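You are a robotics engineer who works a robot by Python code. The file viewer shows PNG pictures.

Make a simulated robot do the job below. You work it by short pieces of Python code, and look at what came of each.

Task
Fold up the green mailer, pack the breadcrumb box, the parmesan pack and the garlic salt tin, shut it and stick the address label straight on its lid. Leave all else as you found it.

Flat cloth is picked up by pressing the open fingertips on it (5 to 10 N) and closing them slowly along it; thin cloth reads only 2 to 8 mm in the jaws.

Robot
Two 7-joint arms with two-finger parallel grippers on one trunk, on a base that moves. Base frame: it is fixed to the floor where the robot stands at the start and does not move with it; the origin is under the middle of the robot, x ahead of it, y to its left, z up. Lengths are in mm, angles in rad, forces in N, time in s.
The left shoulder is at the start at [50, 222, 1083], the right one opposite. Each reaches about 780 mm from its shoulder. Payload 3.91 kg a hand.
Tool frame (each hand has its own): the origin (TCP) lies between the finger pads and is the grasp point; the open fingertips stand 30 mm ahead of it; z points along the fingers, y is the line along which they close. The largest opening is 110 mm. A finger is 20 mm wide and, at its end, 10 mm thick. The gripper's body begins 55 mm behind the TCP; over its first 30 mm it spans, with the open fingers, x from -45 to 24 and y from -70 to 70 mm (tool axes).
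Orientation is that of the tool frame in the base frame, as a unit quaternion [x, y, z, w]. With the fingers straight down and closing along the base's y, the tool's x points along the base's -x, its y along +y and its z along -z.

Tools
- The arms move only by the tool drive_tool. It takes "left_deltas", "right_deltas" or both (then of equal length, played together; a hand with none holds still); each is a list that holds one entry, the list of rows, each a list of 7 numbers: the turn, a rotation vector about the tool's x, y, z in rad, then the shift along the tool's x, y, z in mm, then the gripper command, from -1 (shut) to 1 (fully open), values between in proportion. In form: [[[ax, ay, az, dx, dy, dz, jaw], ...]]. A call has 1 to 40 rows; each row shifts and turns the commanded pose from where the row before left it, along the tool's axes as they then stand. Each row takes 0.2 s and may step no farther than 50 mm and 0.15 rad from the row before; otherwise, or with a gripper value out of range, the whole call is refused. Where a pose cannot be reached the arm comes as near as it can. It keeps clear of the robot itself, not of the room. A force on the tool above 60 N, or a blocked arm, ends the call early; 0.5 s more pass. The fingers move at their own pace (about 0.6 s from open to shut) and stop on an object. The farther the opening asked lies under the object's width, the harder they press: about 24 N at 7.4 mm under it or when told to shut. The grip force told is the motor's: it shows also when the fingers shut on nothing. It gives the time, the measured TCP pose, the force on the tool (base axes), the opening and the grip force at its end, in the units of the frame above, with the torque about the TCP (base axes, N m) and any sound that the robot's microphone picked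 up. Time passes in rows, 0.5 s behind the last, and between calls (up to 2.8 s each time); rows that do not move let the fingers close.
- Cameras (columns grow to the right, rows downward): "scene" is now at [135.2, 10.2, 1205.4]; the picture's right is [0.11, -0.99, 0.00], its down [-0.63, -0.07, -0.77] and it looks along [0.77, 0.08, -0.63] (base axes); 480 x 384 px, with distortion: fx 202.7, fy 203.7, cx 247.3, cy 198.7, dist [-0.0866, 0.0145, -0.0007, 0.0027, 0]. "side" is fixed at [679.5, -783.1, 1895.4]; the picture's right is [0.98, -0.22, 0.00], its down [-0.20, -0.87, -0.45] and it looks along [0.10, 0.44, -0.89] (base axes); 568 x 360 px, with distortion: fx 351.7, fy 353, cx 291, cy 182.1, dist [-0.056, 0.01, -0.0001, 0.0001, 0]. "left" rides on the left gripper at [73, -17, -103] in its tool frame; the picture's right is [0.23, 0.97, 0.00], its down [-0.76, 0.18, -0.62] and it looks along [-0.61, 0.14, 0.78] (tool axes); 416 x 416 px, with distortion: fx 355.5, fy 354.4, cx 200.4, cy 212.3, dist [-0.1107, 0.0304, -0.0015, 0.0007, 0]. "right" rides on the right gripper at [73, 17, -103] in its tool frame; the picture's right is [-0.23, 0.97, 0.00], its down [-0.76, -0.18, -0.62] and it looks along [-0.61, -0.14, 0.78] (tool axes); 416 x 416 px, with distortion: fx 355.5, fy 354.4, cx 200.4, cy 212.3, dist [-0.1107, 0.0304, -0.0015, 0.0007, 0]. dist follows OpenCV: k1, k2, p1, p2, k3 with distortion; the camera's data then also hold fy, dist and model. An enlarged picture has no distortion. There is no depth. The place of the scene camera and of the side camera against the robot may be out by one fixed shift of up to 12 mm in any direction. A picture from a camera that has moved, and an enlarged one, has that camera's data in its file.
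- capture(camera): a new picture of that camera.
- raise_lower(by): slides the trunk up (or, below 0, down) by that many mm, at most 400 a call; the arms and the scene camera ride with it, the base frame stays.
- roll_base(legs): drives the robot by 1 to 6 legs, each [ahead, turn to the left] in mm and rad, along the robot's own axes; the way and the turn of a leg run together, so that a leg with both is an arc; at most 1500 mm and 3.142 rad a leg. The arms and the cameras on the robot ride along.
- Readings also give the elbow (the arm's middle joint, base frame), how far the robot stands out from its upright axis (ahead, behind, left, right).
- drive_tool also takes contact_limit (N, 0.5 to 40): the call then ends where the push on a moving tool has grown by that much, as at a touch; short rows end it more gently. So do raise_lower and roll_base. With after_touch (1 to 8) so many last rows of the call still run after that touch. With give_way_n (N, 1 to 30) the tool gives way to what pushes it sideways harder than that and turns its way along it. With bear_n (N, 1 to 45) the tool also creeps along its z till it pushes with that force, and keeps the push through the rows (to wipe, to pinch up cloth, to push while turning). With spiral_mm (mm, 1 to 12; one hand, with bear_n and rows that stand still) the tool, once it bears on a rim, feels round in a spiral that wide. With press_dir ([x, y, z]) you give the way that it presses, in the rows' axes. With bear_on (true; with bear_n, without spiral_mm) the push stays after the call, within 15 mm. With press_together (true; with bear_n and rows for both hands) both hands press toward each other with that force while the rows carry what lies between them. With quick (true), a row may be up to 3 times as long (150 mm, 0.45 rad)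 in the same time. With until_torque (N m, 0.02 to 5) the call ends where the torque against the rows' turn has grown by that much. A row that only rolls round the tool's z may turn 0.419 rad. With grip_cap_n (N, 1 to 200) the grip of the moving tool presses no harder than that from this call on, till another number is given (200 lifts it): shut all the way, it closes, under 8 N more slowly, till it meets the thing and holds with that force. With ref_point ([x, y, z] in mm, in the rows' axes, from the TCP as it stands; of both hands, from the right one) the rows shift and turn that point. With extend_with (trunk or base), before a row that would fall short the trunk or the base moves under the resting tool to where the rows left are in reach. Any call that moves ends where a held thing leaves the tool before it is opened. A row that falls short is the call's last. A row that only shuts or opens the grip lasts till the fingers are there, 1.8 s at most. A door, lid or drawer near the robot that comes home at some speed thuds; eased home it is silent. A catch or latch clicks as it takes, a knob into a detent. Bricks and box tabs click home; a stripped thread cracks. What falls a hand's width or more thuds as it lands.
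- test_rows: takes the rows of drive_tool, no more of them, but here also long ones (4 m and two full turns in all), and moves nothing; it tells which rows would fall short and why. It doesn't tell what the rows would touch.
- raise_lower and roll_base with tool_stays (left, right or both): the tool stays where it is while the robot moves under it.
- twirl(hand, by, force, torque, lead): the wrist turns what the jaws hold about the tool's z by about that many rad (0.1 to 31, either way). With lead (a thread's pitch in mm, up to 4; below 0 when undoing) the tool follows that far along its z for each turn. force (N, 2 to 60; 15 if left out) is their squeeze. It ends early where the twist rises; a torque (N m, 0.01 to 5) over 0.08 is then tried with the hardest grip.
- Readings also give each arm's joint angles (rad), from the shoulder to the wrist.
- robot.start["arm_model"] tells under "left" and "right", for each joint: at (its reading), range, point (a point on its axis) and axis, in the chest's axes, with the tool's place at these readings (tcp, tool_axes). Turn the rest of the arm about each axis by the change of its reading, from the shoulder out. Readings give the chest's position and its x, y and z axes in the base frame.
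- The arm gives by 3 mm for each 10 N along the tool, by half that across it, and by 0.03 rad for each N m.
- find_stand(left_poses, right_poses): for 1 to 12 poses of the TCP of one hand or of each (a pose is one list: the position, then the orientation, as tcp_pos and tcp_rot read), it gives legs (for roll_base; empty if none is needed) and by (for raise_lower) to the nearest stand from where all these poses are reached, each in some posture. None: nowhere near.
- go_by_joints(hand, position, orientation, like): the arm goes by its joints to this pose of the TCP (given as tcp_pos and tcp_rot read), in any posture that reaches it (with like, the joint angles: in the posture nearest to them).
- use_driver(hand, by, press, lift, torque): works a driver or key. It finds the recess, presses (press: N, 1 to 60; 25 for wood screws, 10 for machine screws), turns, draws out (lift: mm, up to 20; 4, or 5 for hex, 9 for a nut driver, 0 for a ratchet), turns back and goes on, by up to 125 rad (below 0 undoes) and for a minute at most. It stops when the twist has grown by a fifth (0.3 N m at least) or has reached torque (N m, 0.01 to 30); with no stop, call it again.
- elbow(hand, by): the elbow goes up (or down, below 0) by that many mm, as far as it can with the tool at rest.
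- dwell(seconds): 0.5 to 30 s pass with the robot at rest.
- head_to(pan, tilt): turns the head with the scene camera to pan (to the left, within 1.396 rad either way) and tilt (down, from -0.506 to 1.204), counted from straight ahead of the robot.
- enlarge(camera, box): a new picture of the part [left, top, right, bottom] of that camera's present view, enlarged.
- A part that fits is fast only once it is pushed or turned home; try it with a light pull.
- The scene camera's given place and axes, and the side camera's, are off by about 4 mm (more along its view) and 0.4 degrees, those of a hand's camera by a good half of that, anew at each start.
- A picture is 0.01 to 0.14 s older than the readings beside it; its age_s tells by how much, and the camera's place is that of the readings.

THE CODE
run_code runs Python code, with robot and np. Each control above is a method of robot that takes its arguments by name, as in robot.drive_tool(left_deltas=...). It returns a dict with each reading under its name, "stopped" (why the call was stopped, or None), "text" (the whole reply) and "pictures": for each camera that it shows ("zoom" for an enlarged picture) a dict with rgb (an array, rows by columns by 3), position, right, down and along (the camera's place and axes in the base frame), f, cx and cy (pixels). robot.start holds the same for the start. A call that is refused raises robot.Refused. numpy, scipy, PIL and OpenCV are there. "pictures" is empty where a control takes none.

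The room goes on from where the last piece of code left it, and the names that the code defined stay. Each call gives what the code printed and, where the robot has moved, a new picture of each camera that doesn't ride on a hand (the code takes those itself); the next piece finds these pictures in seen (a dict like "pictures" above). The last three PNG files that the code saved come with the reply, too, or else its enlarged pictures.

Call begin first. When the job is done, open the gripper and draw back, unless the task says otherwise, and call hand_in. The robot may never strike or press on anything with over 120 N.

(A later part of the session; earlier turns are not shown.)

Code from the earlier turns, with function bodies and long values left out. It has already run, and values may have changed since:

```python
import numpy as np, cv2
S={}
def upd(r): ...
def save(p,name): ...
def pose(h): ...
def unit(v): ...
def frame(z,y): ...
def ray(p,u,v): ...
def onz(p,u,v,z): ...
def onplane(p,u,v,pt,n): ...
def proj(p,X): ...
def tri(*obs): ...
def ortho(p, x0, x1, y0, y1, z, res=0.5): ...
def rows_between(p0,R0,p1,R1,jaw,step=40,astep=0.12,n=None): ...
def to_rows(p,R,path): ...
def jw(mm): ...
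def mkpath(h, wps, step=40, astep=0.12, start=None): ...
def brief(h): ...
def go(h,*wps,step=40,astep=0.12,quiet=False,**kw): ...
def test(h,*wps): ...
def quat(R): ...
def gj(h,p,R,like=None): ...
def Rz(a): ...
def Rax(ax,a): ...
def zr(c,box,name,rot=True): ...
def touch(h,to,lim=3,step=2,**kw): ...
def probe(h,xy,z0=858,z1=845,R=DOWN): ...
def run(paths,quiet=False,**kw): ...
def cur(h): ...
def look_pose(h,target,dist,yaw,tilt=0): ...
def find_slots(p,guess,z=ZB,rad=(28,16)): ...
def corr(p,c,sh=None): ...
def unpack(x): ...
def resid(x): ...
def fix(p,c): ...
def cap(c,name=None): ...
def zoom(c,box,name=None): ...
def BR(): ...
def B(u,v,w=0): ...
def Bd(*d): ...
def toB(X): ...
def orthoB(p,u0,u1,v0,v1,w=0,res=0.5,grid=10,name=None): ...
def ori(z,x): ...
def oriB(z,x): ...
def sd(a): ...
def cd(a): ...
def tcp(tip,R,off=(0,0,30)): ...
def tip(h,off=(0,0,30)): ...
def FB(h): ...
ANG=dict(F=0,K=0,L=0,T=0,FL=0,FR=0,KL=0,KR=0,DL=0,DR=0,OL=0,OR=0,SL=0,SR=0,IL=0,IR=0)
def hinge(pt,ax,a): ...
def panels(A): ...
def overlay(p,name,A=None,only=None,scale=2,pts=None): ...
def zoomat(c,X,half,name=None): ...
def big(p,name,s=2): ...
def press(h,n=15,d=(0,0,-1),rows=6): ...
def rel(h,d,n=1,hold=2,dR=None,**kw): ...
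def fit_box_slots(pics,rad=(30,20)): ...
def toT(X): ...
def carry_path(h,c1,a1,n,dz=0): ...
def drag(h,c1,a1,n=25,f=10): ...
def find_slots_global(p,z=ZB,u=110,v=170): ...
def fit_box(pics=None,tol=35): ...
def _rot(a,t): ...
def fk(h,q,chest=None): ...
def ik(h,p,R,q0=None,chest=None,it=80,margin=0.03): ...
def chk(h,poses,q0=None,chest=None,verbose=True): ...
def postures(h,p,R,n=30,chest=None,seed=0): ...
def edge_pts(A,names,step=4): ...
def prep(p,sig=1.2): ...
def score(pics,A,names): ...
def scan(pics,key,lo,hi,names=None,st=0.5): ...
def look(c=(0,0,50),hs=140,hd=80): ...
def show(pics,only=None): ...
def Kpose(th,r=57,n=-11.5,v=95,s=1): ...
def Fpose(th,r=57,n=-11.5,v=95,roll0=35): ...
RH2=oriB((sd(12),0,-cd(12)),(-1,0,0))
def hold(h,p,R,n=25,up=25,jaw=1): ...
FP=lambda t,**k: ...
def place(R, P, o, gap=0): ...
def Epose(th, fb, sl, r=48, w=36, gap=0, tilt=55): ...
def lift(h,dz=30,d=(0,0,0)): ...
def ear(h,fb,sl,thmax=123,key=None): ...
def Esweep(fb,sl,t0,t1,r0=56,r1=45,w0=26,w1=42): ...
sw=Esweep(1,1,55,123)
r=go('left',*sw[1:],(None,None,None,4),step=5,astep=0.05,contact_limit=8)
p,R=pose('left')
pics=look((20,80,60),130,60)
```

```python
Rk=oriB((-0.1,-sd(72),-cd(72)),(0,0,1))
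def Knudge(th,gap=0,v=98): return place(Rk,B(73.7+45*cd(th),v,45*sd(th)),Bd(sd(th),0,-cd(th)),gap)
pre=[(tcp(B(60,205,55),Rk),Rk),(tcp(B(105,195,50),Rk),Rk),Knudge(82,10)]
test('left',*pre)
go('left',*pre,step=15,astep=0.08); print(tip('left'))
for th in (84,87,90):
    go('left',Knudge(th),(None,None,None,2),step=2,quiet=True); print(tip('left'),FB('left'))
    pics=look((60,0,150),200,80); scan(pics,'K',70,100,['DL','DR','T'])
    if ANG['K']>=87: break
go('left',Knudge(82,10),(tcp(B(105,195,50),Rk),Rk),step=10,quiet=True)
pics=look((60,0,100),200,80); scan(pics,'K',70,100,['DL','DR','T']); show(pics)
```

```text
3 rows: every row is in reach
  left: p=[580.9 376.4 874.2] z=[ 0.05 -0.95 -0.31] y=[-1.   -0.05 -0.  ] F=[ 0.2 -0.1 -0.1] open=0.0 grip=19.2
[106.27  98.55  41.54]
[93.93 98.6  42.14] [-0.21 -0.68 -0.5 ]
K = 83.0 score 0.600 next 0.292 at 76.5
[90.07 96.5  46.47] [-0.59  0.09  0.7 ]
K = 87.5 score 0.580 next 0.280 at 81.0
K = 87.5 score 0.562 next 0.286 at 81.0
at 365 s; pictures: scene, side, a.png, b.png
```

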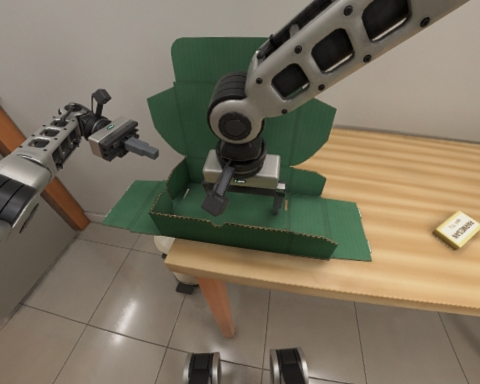

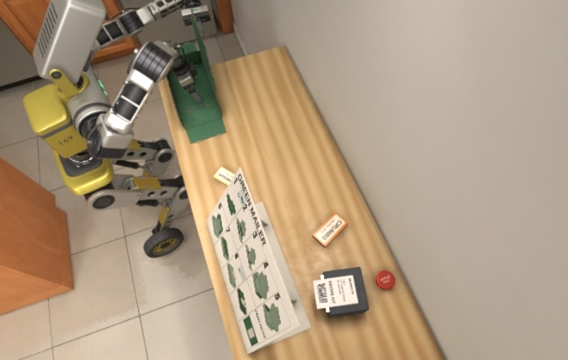

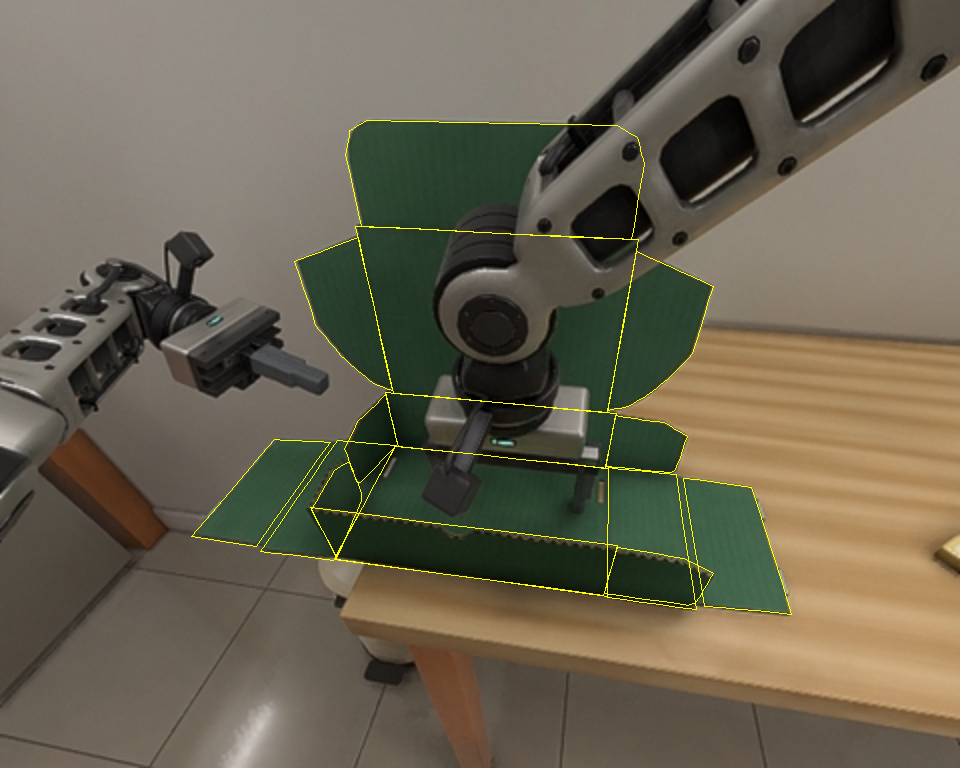

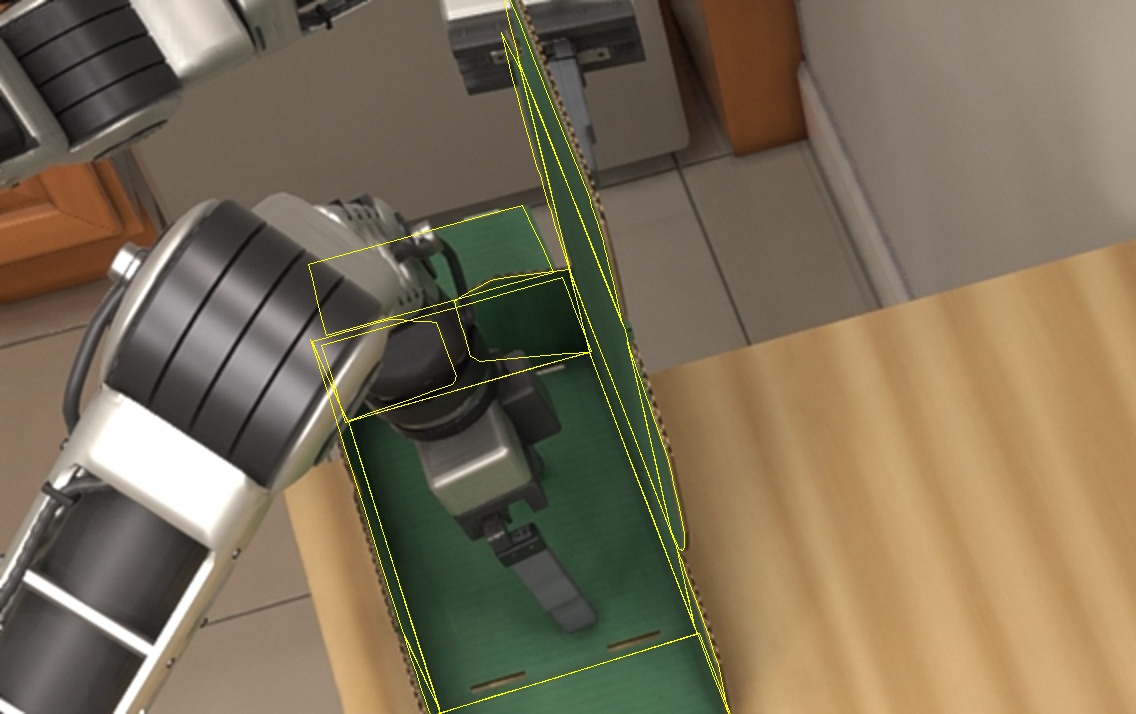

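```python
def Peg(sl,phi,vo,wo,d,u=-3,lean=4):
    z=np.array([0,-sl*sd(phi),-cd(phi)]); yd=np.array([0,sl*cd(phi),-sd(phi)])
    R=oriB(z+np.array([np.tan(np.radians(lean)),0,0]),(-1,0,0))
    t=np.array([u,sl*vo,wo])-yd*d/2
    return tcp(B(*t),R),R,jw(d)
PEG=[(55,240,35,85),(55,200,38,85),(55,166,42,85),(55,140,42,80),(55,117.5,42,72),(45,117.5,42,67),(35,117.5,42,62),(25,117.5,39,55),(15,117.5,35,48),(9,117.5,30,41),(5,117.5,25,35),(0,117.5,18,22)]
def Opose(sl,th,r=92,gap=0):
    tl=np.interp(th,[0,30,90],[98,85,60])
    R=oriB((0,-sl*sd(tl),-cd(tl)),(0,0,1))
    return place(R,B(0,sl*(115+r*cd(th)),-1.5+r*sd(th)),Bd(0,sl*sd(th),-cd(th)),gap)
Rh=Opose(1,0)[1]
pre=[(tcp(B(60,240,60),Rk),Rk),(tcp(B(0,275,30),Rh),Rh),(tcp(B(0,275,-25),Rh),Rh),Opose(1,0,gap=10)]
path=pre+[Opose(1,t) for t in (0,30,60,88)]+[(tcp(B(0,250,90),Opose(1,88)[1]),Opose(1,88)[1])]+[Peg(1,*k)[:2] for k in PEG]
chk('left',path); test('left',*path)
```

```text
[ 1.14  0.67 -0.74  0.75 -0.93  1.98 -1.6 ] err 0.0 0.000 elbow [251. 550. 934.] wrist [503. 689. 951.]
[ 0.81  0.8  -0.71  0.79 -0.46  1.98 -1.7 ] err 0.2 0.001 elbow [184. 558. 883.] wrist [415. 720. 823.]
[ 1.04  0.8  -1.54  0.63  0.    1.98 -2.06] err 6.2 0.017 elbow [207. 562. 909.] wrist [410. 715. 772.]
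[ 1.02  0.87 -1.54  0.96 -0.    1.72 -2.08] err 0.0 0.000 elbow [190. 571. 914.] wrist [426. 653. 770.]
[ 1.04  0.89 -1.53  1.    0.    1.71 -2.06] err 0.1 0.000 elbow [186. 574. 919.] wrist [426. 653. 780.]
[ 1.24  1.05 -1.56  1.29 -0.15  1.51 -1.88] err 0.0 0.000 elbow [158. 595. 968.] wrist [427. 648. 878.]
[ 1.44  1.11 -1.58  1.52 -0.33  1.34 -1.63] err 0.0 0.000 elbow [ 147.  601. 1002.] wrist [433. 608. 963.]
[ 1.6   1.08 -1.62  1.69 -0.53  1.2  -1.38] err 0.0 0.000 elbow [ 159.  600. 1025.] wrist [ 443.  547. 1021.]
[ 1.59  1.13 -1.6   1.33 -0.5   1.57 -1.58] err 0.0 0.000 elbow [ 143.  603. 1024.] wrist [ 423.  670. 1021.]
[ 1.33  1.18 -1.26  1.57 -0.73  1.42 -2.97] err 0.1 0.000 elbow [125. 604. 996.] wrist [ 413.  621. 1019.]
[ 1.33  1.16 -1.26  1.68 -0.75  1.32 -2.88] err 0.0 0.000 elbow [132. 603. 995.] wrist [ 419.  582. 1022.]
[ 1.35  1.12 -1.27  1.76 -0.78  1.24 -2.79] err 0.0 0.000 elbow [142. 602. 995.] wrist [ 424.  548. 1026.]
[ 1.35  1.09 -1.28  1.81 -0.81  1.18 -2.74] err 0.0 0.000 elbow [151. 600. 993.] wrist [ 428.  524. 1024.]
[ 1.35  1.06 -1.3   1.85 -0.84  1.13 -2.69] err 0.0 0.000 elbow [160. 598. 991.] wrist [ 431.  504. 1021.]
[ 1.45  1.02 -1.35  1.89 -1.    1.17 -2.54] err 0.0 0.000 elbow [ 175.  596. 1006.] wrist [ 436.  477. 1044.]
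[ 1.55  0.95 -1.4   1.92 -1.13  1.24 -2.4 ] err 0.0 0.000 elbow [ 194.  591. 1020.] wrist [ 441.  446. 1063.]
[ 1.62  0.88 -1.46  1.94 -1.25  1.32 -2.28] err 0.0 0.000 elbow [ 215.  583. 1034.] wrist [ 446.  414. 1073.]
[ 1.68  0.79 -1.52  1.95 -1.36  1.41 -2.18] err 0.0 0.000 elbow [ 237.  571. 1047.] wrist [ 451.  380. 1077.]
[ 1.71  0.74 -1.56  1.95 -1.41  1.46 -2.13] err 0.0 0.000 elbow [ 250.  564. 1053.] wrist [ 454.  361. 1073.]
[ 1.72  0.71 -1.59  1.95 -1.45  1.49 -2.1 ] err 0.0 0.000 elbow [ 258.  558. 1056.] wrist [ 456.  349. 1068.]
[ 1.73  0.67 -1.62  1.95 -1.5   1.53 -2.07] err 0.0 0.000 elbow [ 267.  552. 1059.] wrist [ 458.  336. 1061.]
25 rows: left hand would fall short: row 4 (row 4: joint 6 at its end (1 is at the shoulder); short by 12.0 mm and 0.0 rad; another posture of the arm reaches the last pose; with extend_with the robot looks for a place from which the rows are in reach)
at 365 s; pictures: scene, side
```

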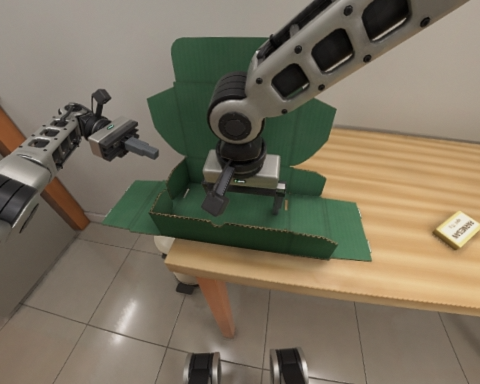

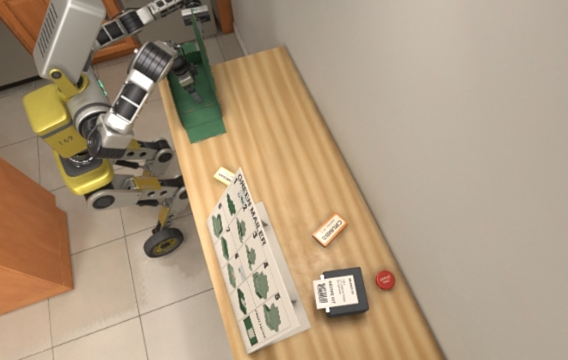

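```python
lift('right',25)
pH2=tcp(B(5,-66,0),RH2,(10,0,30)); hold('right',pH2,RH2,28)
Rh2=Rz(12)@Rh
pre=[(tcp(B(60,240,60),Rk),Rk),(tcp(B(-30,277,30),Rh2),Rh2),(tcp(B(-30,277,-27),Rh2),Rh2),Opose(1,0,gap=12)]
test('left',*pre)
go('left',*pre,step=14,astep=0.08); print(tip('left'))
r=go('left',*[Opose(1,t) for t in range(0,81,10)],(None,None,None,2),step=6,astep=0.05,contact_limit=9); print(tip('left'),FB('left'),FB('right'))
pics=look((0,100,60),110,55); scan(pics,'OL',40,100,['OL']); scan(pics,'IL',-10,40); show(pics)
```

```text
>> stopped in row 7 (right hand): the force on the tool changed by as much as was asked; the commanded pose now lies on the row's line, as far along as the tool got
  right: p=[513.1 169.6 853.1] z=[ 0.22  0.03 -0.98] y=[-0.15  0.99  0.  ] F=[ 1.2 -4.5 28.1] open=109.8 grip=0.0
  torque [-0.13, 0.06, 0.08] tip [ 16.2  -66.61   0.53]
5 rows: every row is in reach
  left: p=[454.  468.4 792.2] z=[ 0.16 -0.98  0.14] y=[-0.99 -0.16 -0.  ] F=[ 0.  -0.4  0. ] open=0.0 grip=18.7
     err [-1.7   0.81 -2.02] 0.006
[ -1.47 208.06 -27.04]
  left: p=[467.9 398.2 925.1] z=[ 0.14 -0.89 -0.43] y=[-0.99 -0.16  0.  ] F=[-0.5  0.9  0.5] open=0.0 grip=18.7
[  1.01 139.18  88.9 ] [-0.35  0.97  0.5 ] [-0.26 -4.82 26.6 ]
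OL = 80.5 score 0.407 next 0.401 at 90.0
IL = 4.0 score 0.667 next 0.342 at 10.5
at 384 s; pictures: scene, side, a.png, b.png
```

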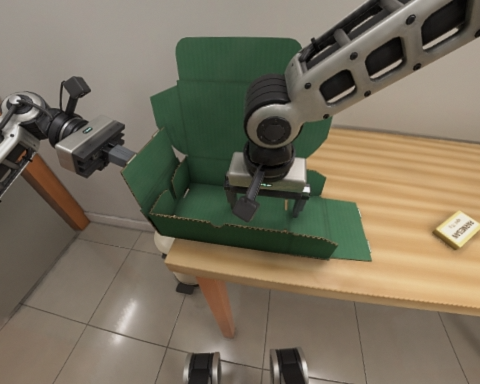

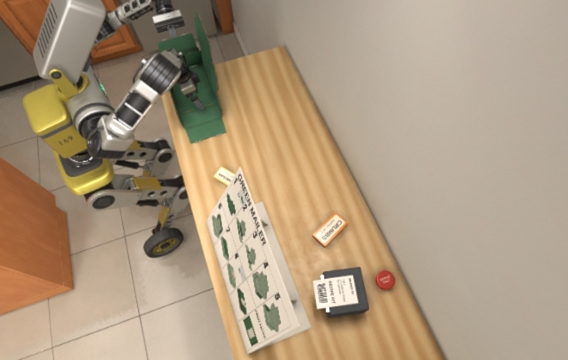

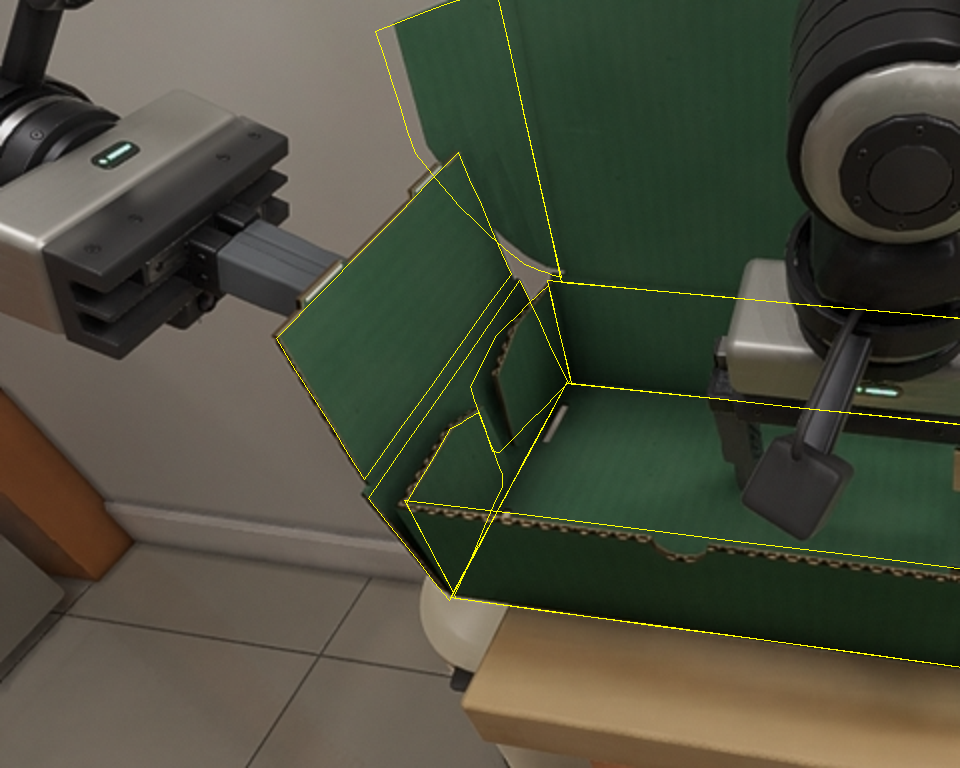

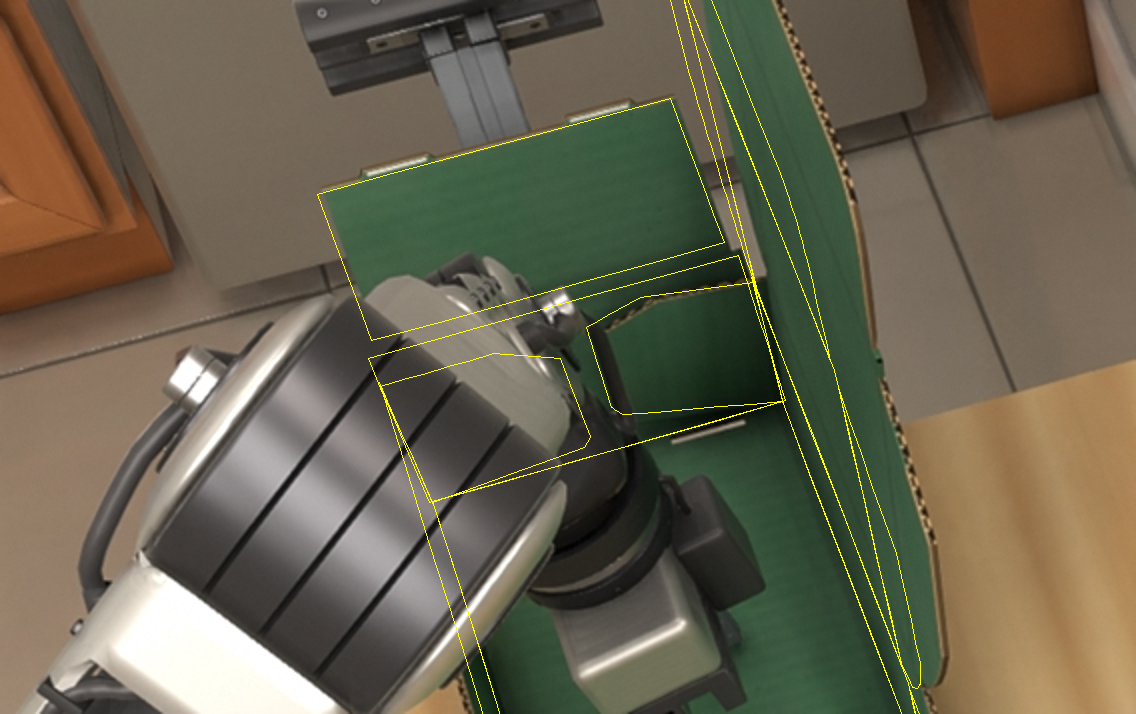

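```python
r=go('left',Opose(1,85,r=96),Opose(1,90,r=100),Opose(1,94,r=102),(None,None,None,4),step=4,astep=0.05,contact_limit=9); print(tip('left'),FB('left'),FB('right'))
pics=look((0,100,60),110,55); scan(pics,'OL',80,100,['OL']); scan(pics,'IL',-10,40); overlay(pics[0],'c.png')
R=Opose(1,90)[1]
go('left',(tcp(B(0,170,95),R),R),(tcp(B(0,215,85),R),R),(tcp(B(0,245,85),R),R),step=10,quiet=True)
pics=look((0,100,60),110,55); ANG['IL']=0; scan(pics,'OL',40,100,['OL','IL']); scan(pics,'IL',-10,40); scan(pics,'K',70,100,['DL']); show(pics)
```

```text
left: p=[472.3 370.8 937.6] z=[ 0.14 -0.85 -0.5 ] y=[-0.99 -0.16 -0.  ] F=[0.4 1.1 0.1] open=0.0 grip=19.3
[  1.17 112.58  99.22] [0.57 1.02 0.1 ] [ 0.06 -4.06 26.9 ]
OL = 89.0 score 0.400 next 0.368 at 95.5
IL = 17.5 score 0.583 next 0.325 at 28.5
OL = 60.5 score 0.584 next 0.434 at 54.0
IL = -0.5 score 0.684 next 0.607 at -7.0
K = 83.0 score 0.502 next 0.186 at 91.5
at 390 s; pictures: scene, side, c.png, a.png, b.png
```

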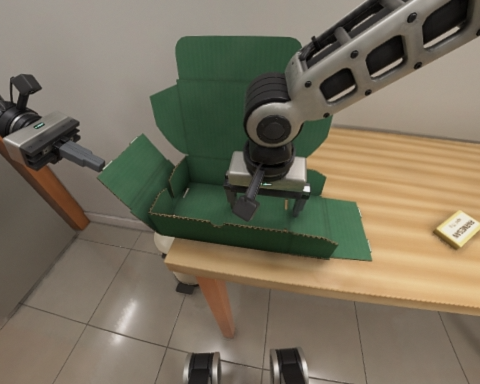

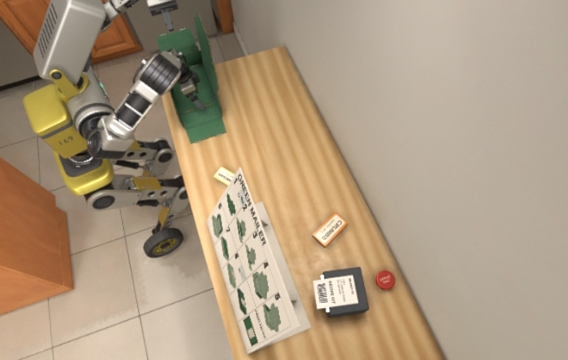

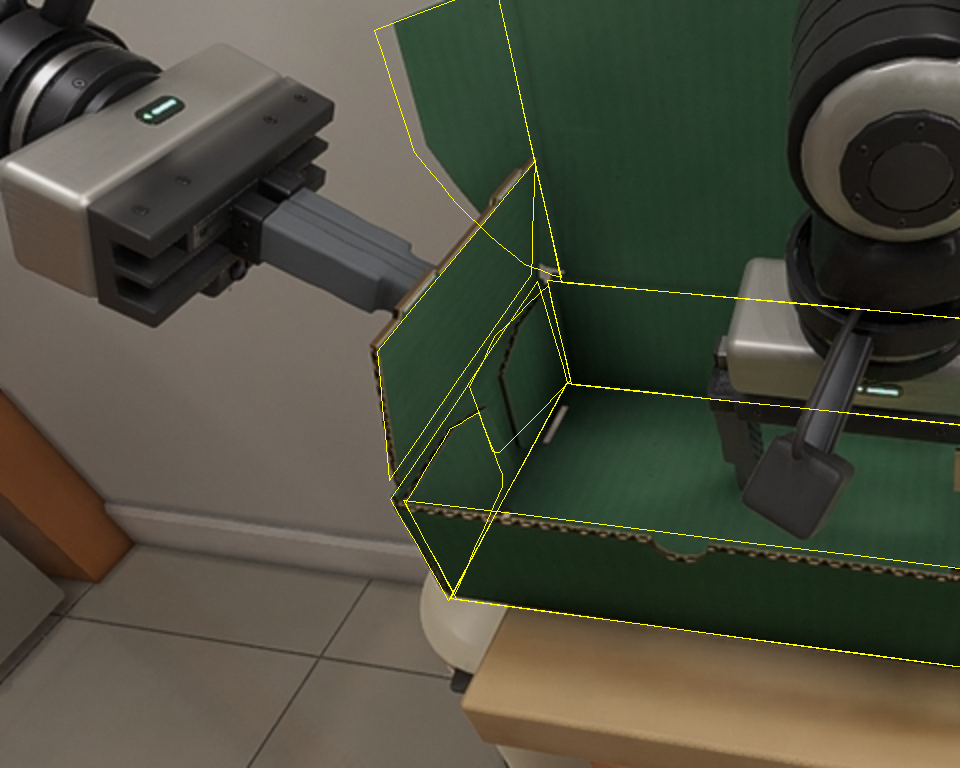

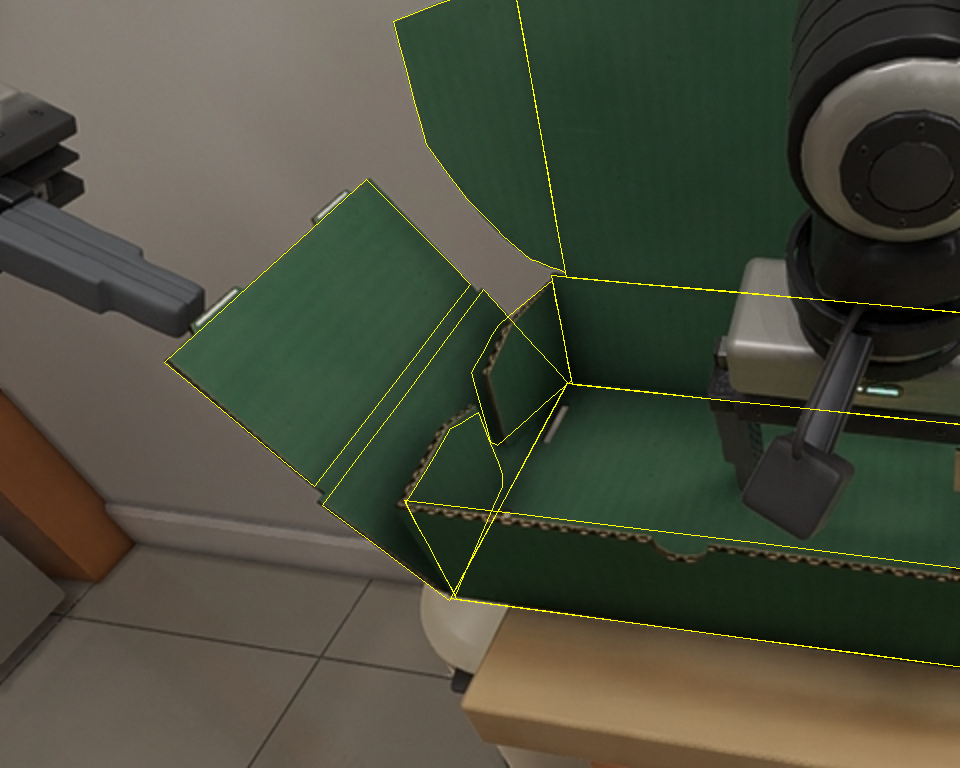

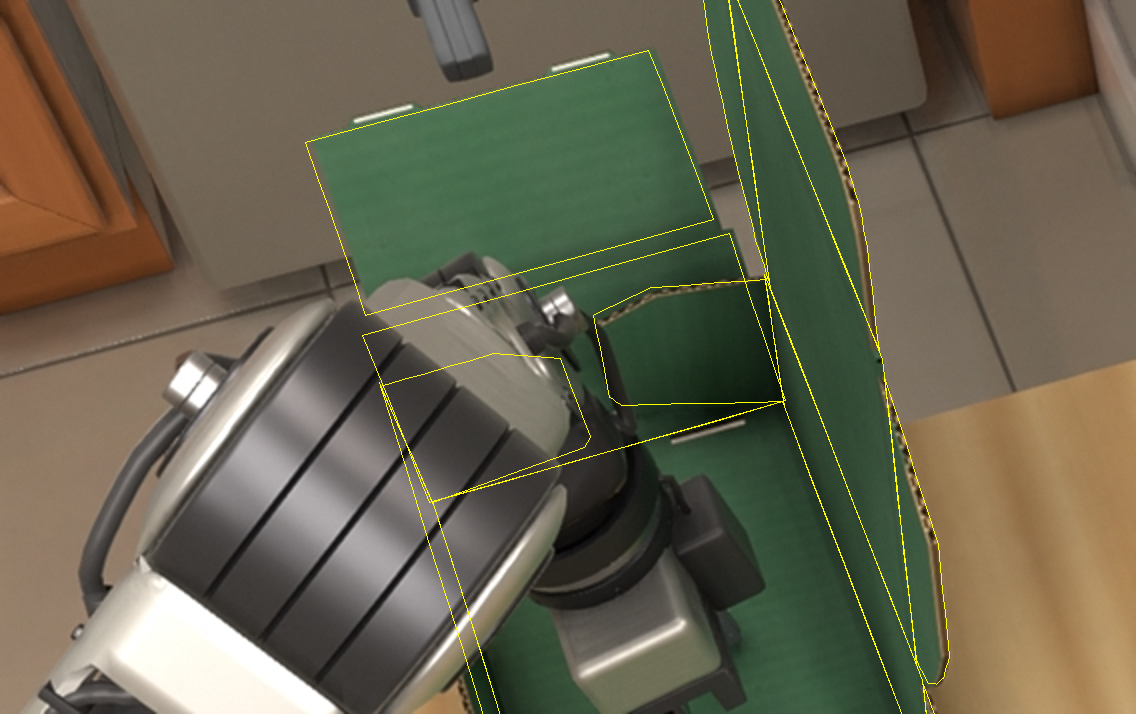

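```python
def pegpath(sl,keys,**kw):
    out=[]
    for a,b in zip(keys[:-1],keys[1:]):
        a=np.array(a,float);b=np.array(b,float)
        n=int(max(1,np.ceil(abs(b[0]-a[0])/2.5),np.ceil(np.linalg.norm(b[1:3]-a[1:3])/5),np.ceil(abs(b[3]-a[3])/4)))
        out+=[Peg(sl,*(a+(b-a)*i/n),**kw) for i in range(1,n+1)]
    return out
p,R,j=Peg(1,55,250,36,85)
go('left',(tcp(B(0,240,80),R),R,-1),(p,R,j),(None,None,None,3),step=15,astep=0.1)
path=pegpath(1,[(55,250,36,85)]+PEG[:5]); r=run({'left':path+[path[-1]]*2}); print(FB('left'),FB('right'))
pics=look((0,100,60),110,55); ANG.update(OL=89,SL=25,IL=30); scan(pics,'IL',0,70); overlay(pics[0],'c.png')
if np.linalg.norm(FB('left'))<12:
    path=pegpath(1,PEG[4:7]); r=run({'left':path+[path[-1]]*2}); print(FB('left'),FB('right'))
    pics=look((0,100,60),110,55); ANG.update(SL=45,IL=45); scan(pics,'IL',20,70); show(pics)
```

```text
left: p=[447.9 480.6 914.4] z=[ 0.2  -0.8  -0.57] y=[-0.09  0.57 -0.82] F=[ 0.8 -0.5  0.3] open=84.7 grip=0.1
     err [-0.66  0.56  3.12] 0.003
  left: p=[469.  354.9 909.7] z=[ 0.2  -0.8  -0.57] y=[-0.09  0.56 -0.82] F=[-0.5  2.8  2. ] open=71.9 grip=0.0
     err [ 0.11  2.01 -2.25] 0.005
[-0.05  2.84  2.  ] [ 1.04 -3.   26.5 ]
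IL = 32.5 score 0.501 next 0.381 at 26.0
  left: p=[467.8 339.8 907.6] z=[ 0.16 -0.55 -0.82] y=[-0.13  0.81 -0.57] F=[-0.8  3.4  1. ] open=63.6 grip=3.2
     err [-3.   -1.15  0.  ] 0.006
[-0.25  3.48  1.  ] [ 0.58 -3.33 26.  ]
IL = 38.5 score 0.512 next 0.427 at 45.0
at 403 s; pictures: scene, side, c.png, a.png, b.png
```

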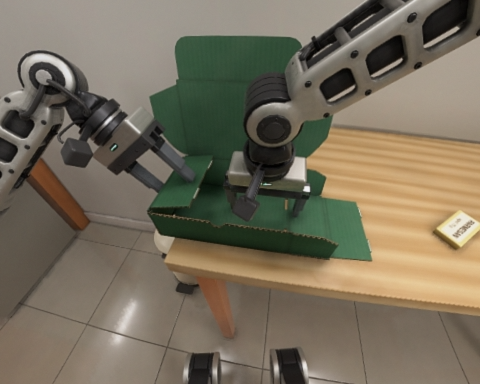

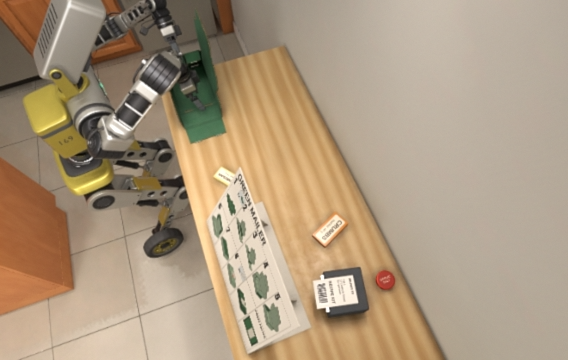

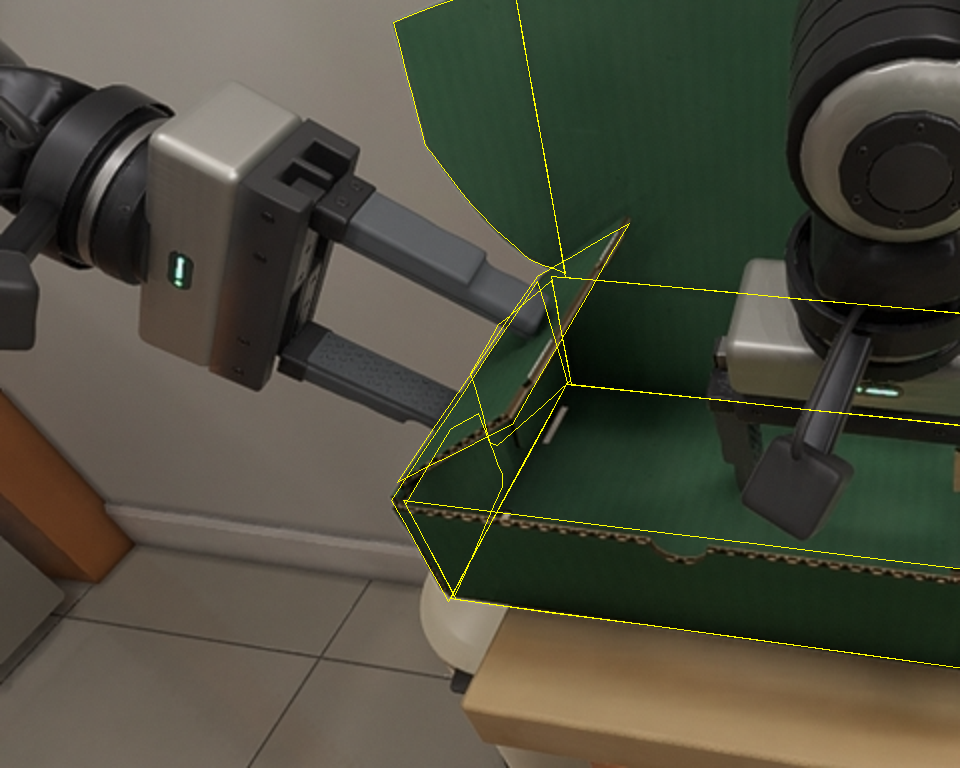

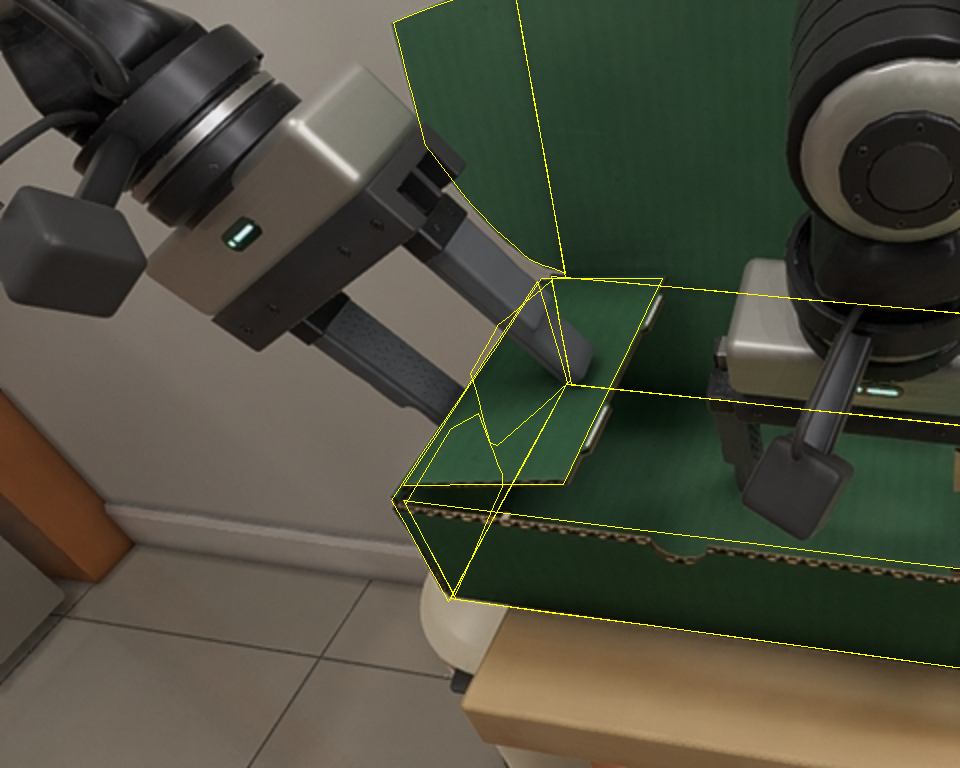

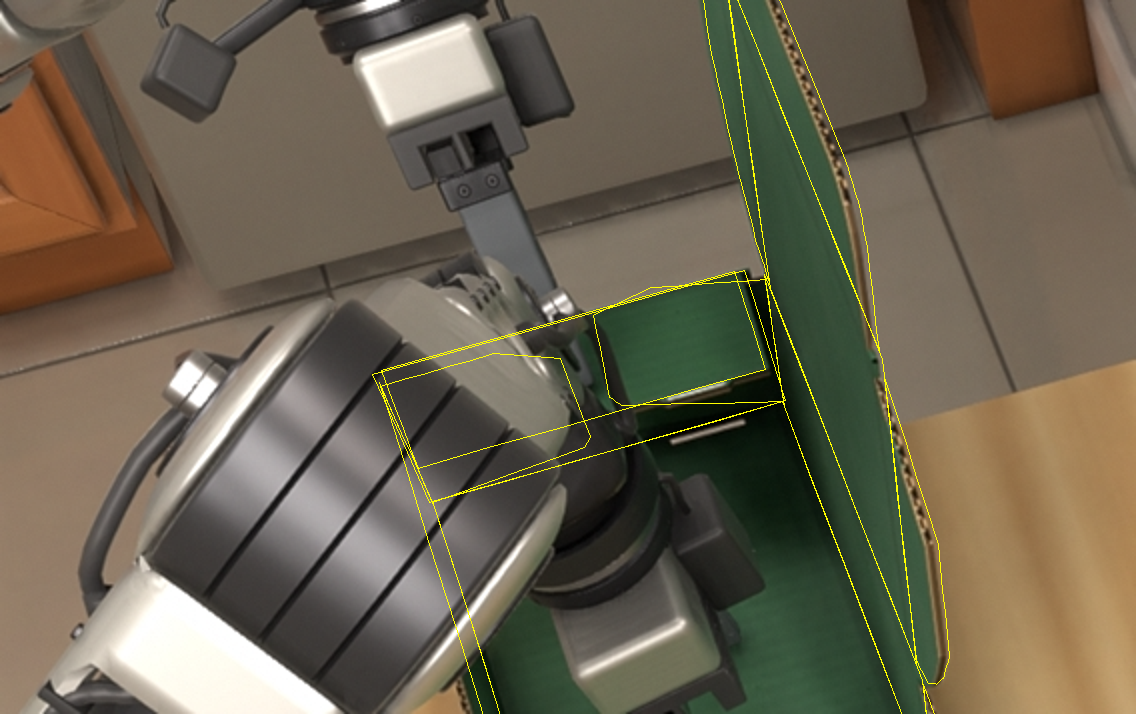

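```python
for a,b in ((6,9),(8,11),(10,12)):
    path=pegpath(1,PEG[a:b]); r=run({'left':path+[path[-1]]*2}); print(FB('left'),FB('right'))
    if np.linalg.norm(FB('left'))>14 or S['left_finger_force']>16: break
pics=look((0,100,40),110,55); ANG.update(SL=80,IL=80); scan(pics,'IL',30,100); show(pics); big(cap('left'),'c.png')
```

```text
left: p=[474.4 334.8 895.1] z=[ 0.11 -0.25 -0.96] y=[-0.15  0.95 -0.26] F=[-0.4  1.3  2.8] open=47.9 grip=0.3
     err [2.46 0.97 1.68] 0.003
[-0.19  1.35  2.8 ] [-1.35 -2.72 27.5 ]
  left: p=[470.3 335.2 880.9] z=[ 0.08 -0.07 -0.99] y=[-0.16  0.98 -0.08] F=[-0.2  4.4  5.6] open=35.3 grip=2.7
[0.5  4.38 5.6 ] [-2.05 -3.32 29.5 ]
  left: p=[471.4 337.1 874.4] z=[ 0.08  0.01 -1.  ] y=[-0.16  0.99 -0.  ] F=[-2.8  4.9 11.9] open=24.3 grip=9.8
     err [ 0.16 -1.11  3.17] 0.008
[-1.99  5.28 11.9 ] [-1.71 -3.07 28.4 ]
IL = 74.0 score 0.324 next 0.308 at 38.0
at 408 s; pictures: scene, side, a.png, b.png, c.png
```

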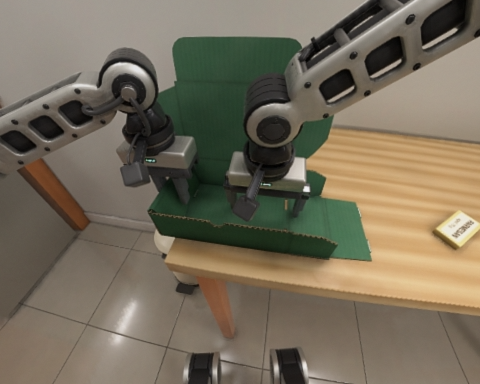

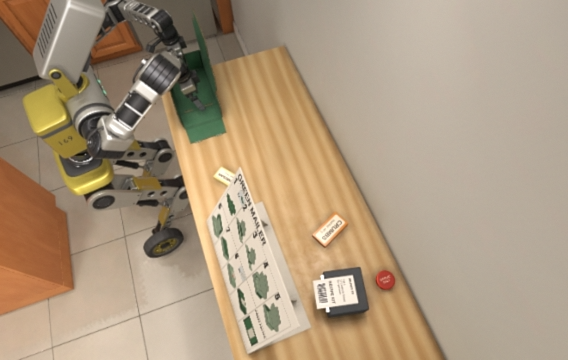

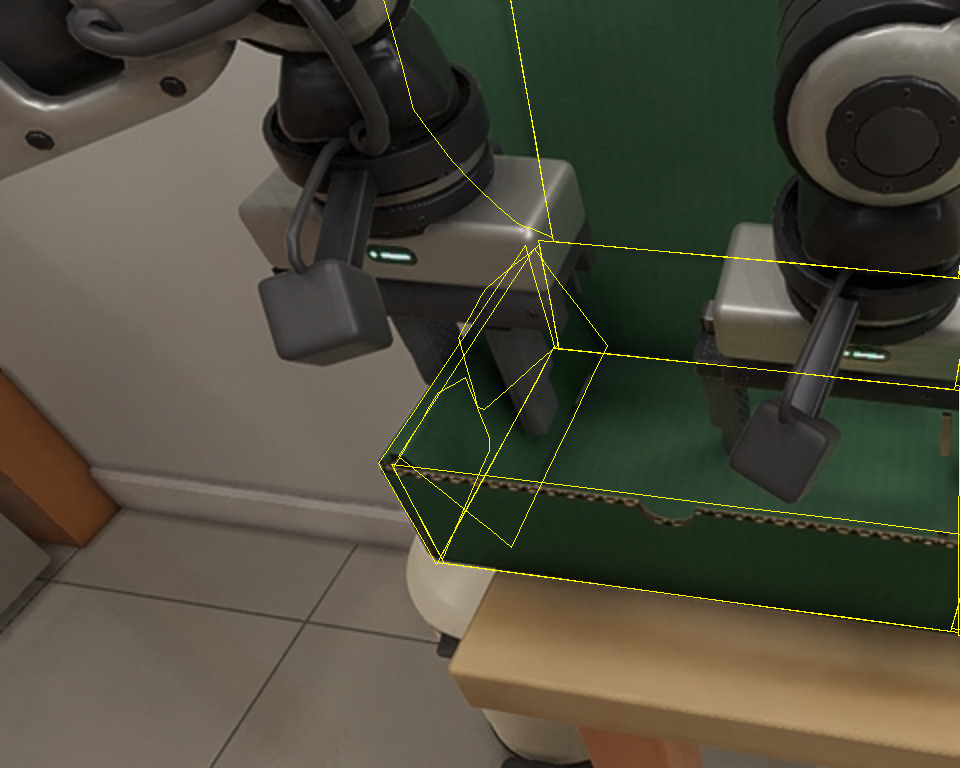

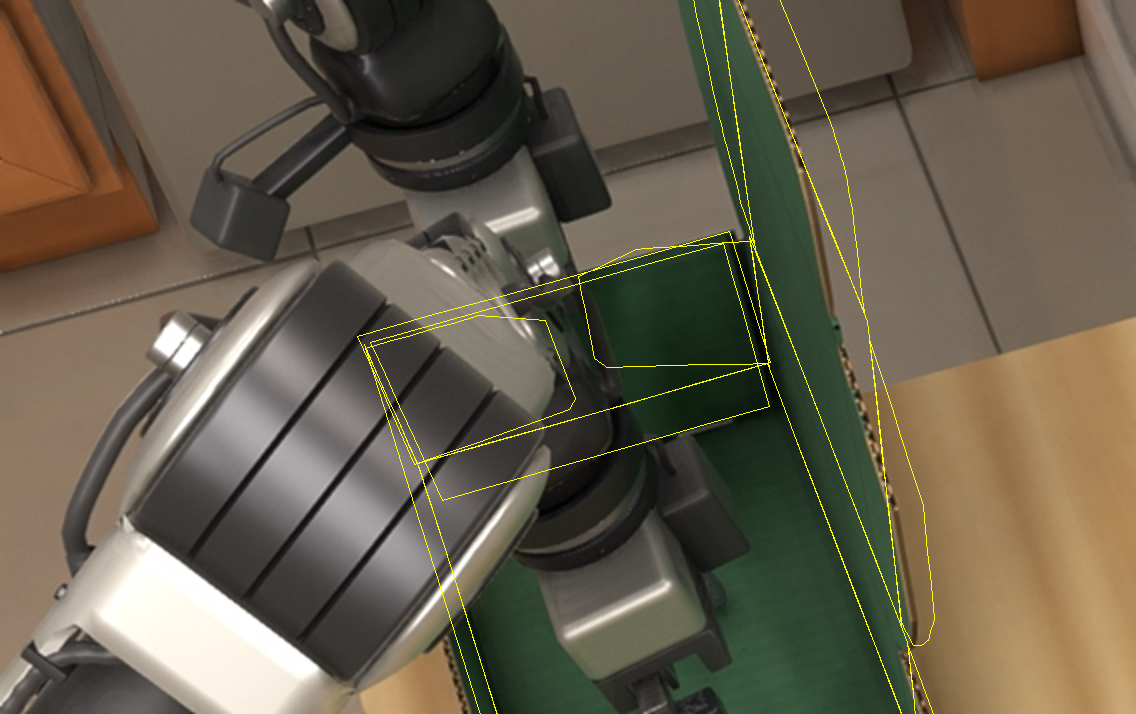

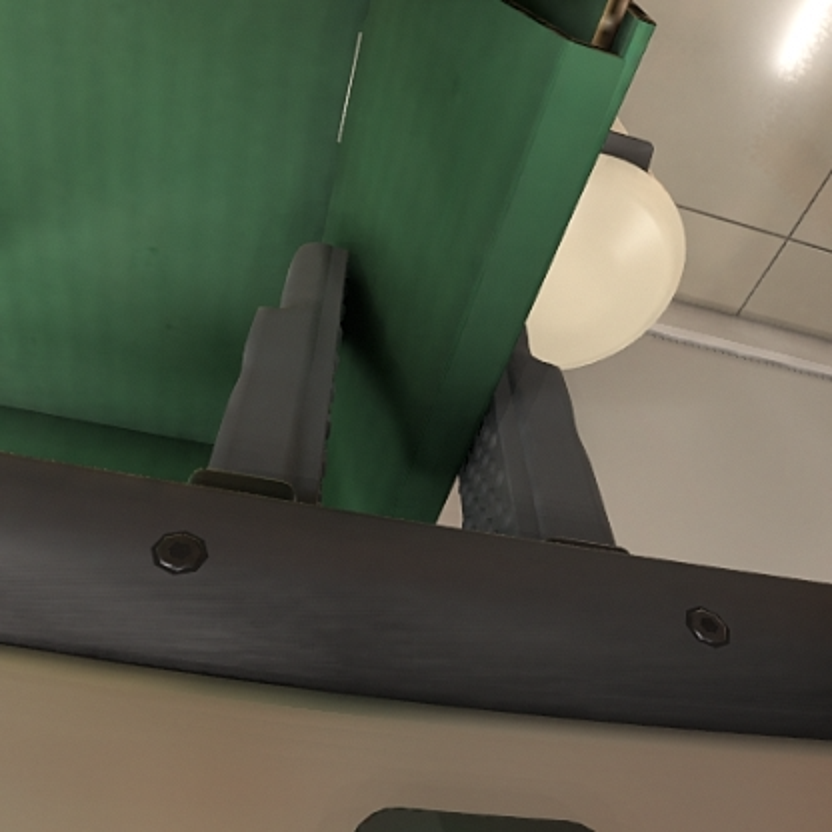

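```python
keys=[(0,117.0,21,22),(0,117.0,23.5,17),(0,116.8,24,12),(0,116.6,24,9.3)]
path=[Peg(1,*k) for k in keys for _ in range(2)]
path[-1]=(path[-1][0],path[-1][1],jw(4)); path+=[path[-1]]*3
r=run({'left':path}); print(FB('left'),FB('right'),tip('left'))
pics=look((0,100,40),110,55); ANG.update(OL=90,SL=90,IL=90); show(pics); big(cap('left'),'c.png')
```

```text
left: p=[472.9 340.9 874.5] z=[ 0.07 -0.01 -1.  ] y=[-0.15  0.99 -0.02] F=[-1.2 -3.4  6. ] open=19.3 grip=20.9
     err [ 2.52 -2.69 -2.73] 0.022
[-1.72 -3.17  6.  ] [ 0.51 -2.51 28.3 ] [ -0.97 108.25  21.28]
at 411 s; pictures: scene, side, a.png, b.png, c.png
```

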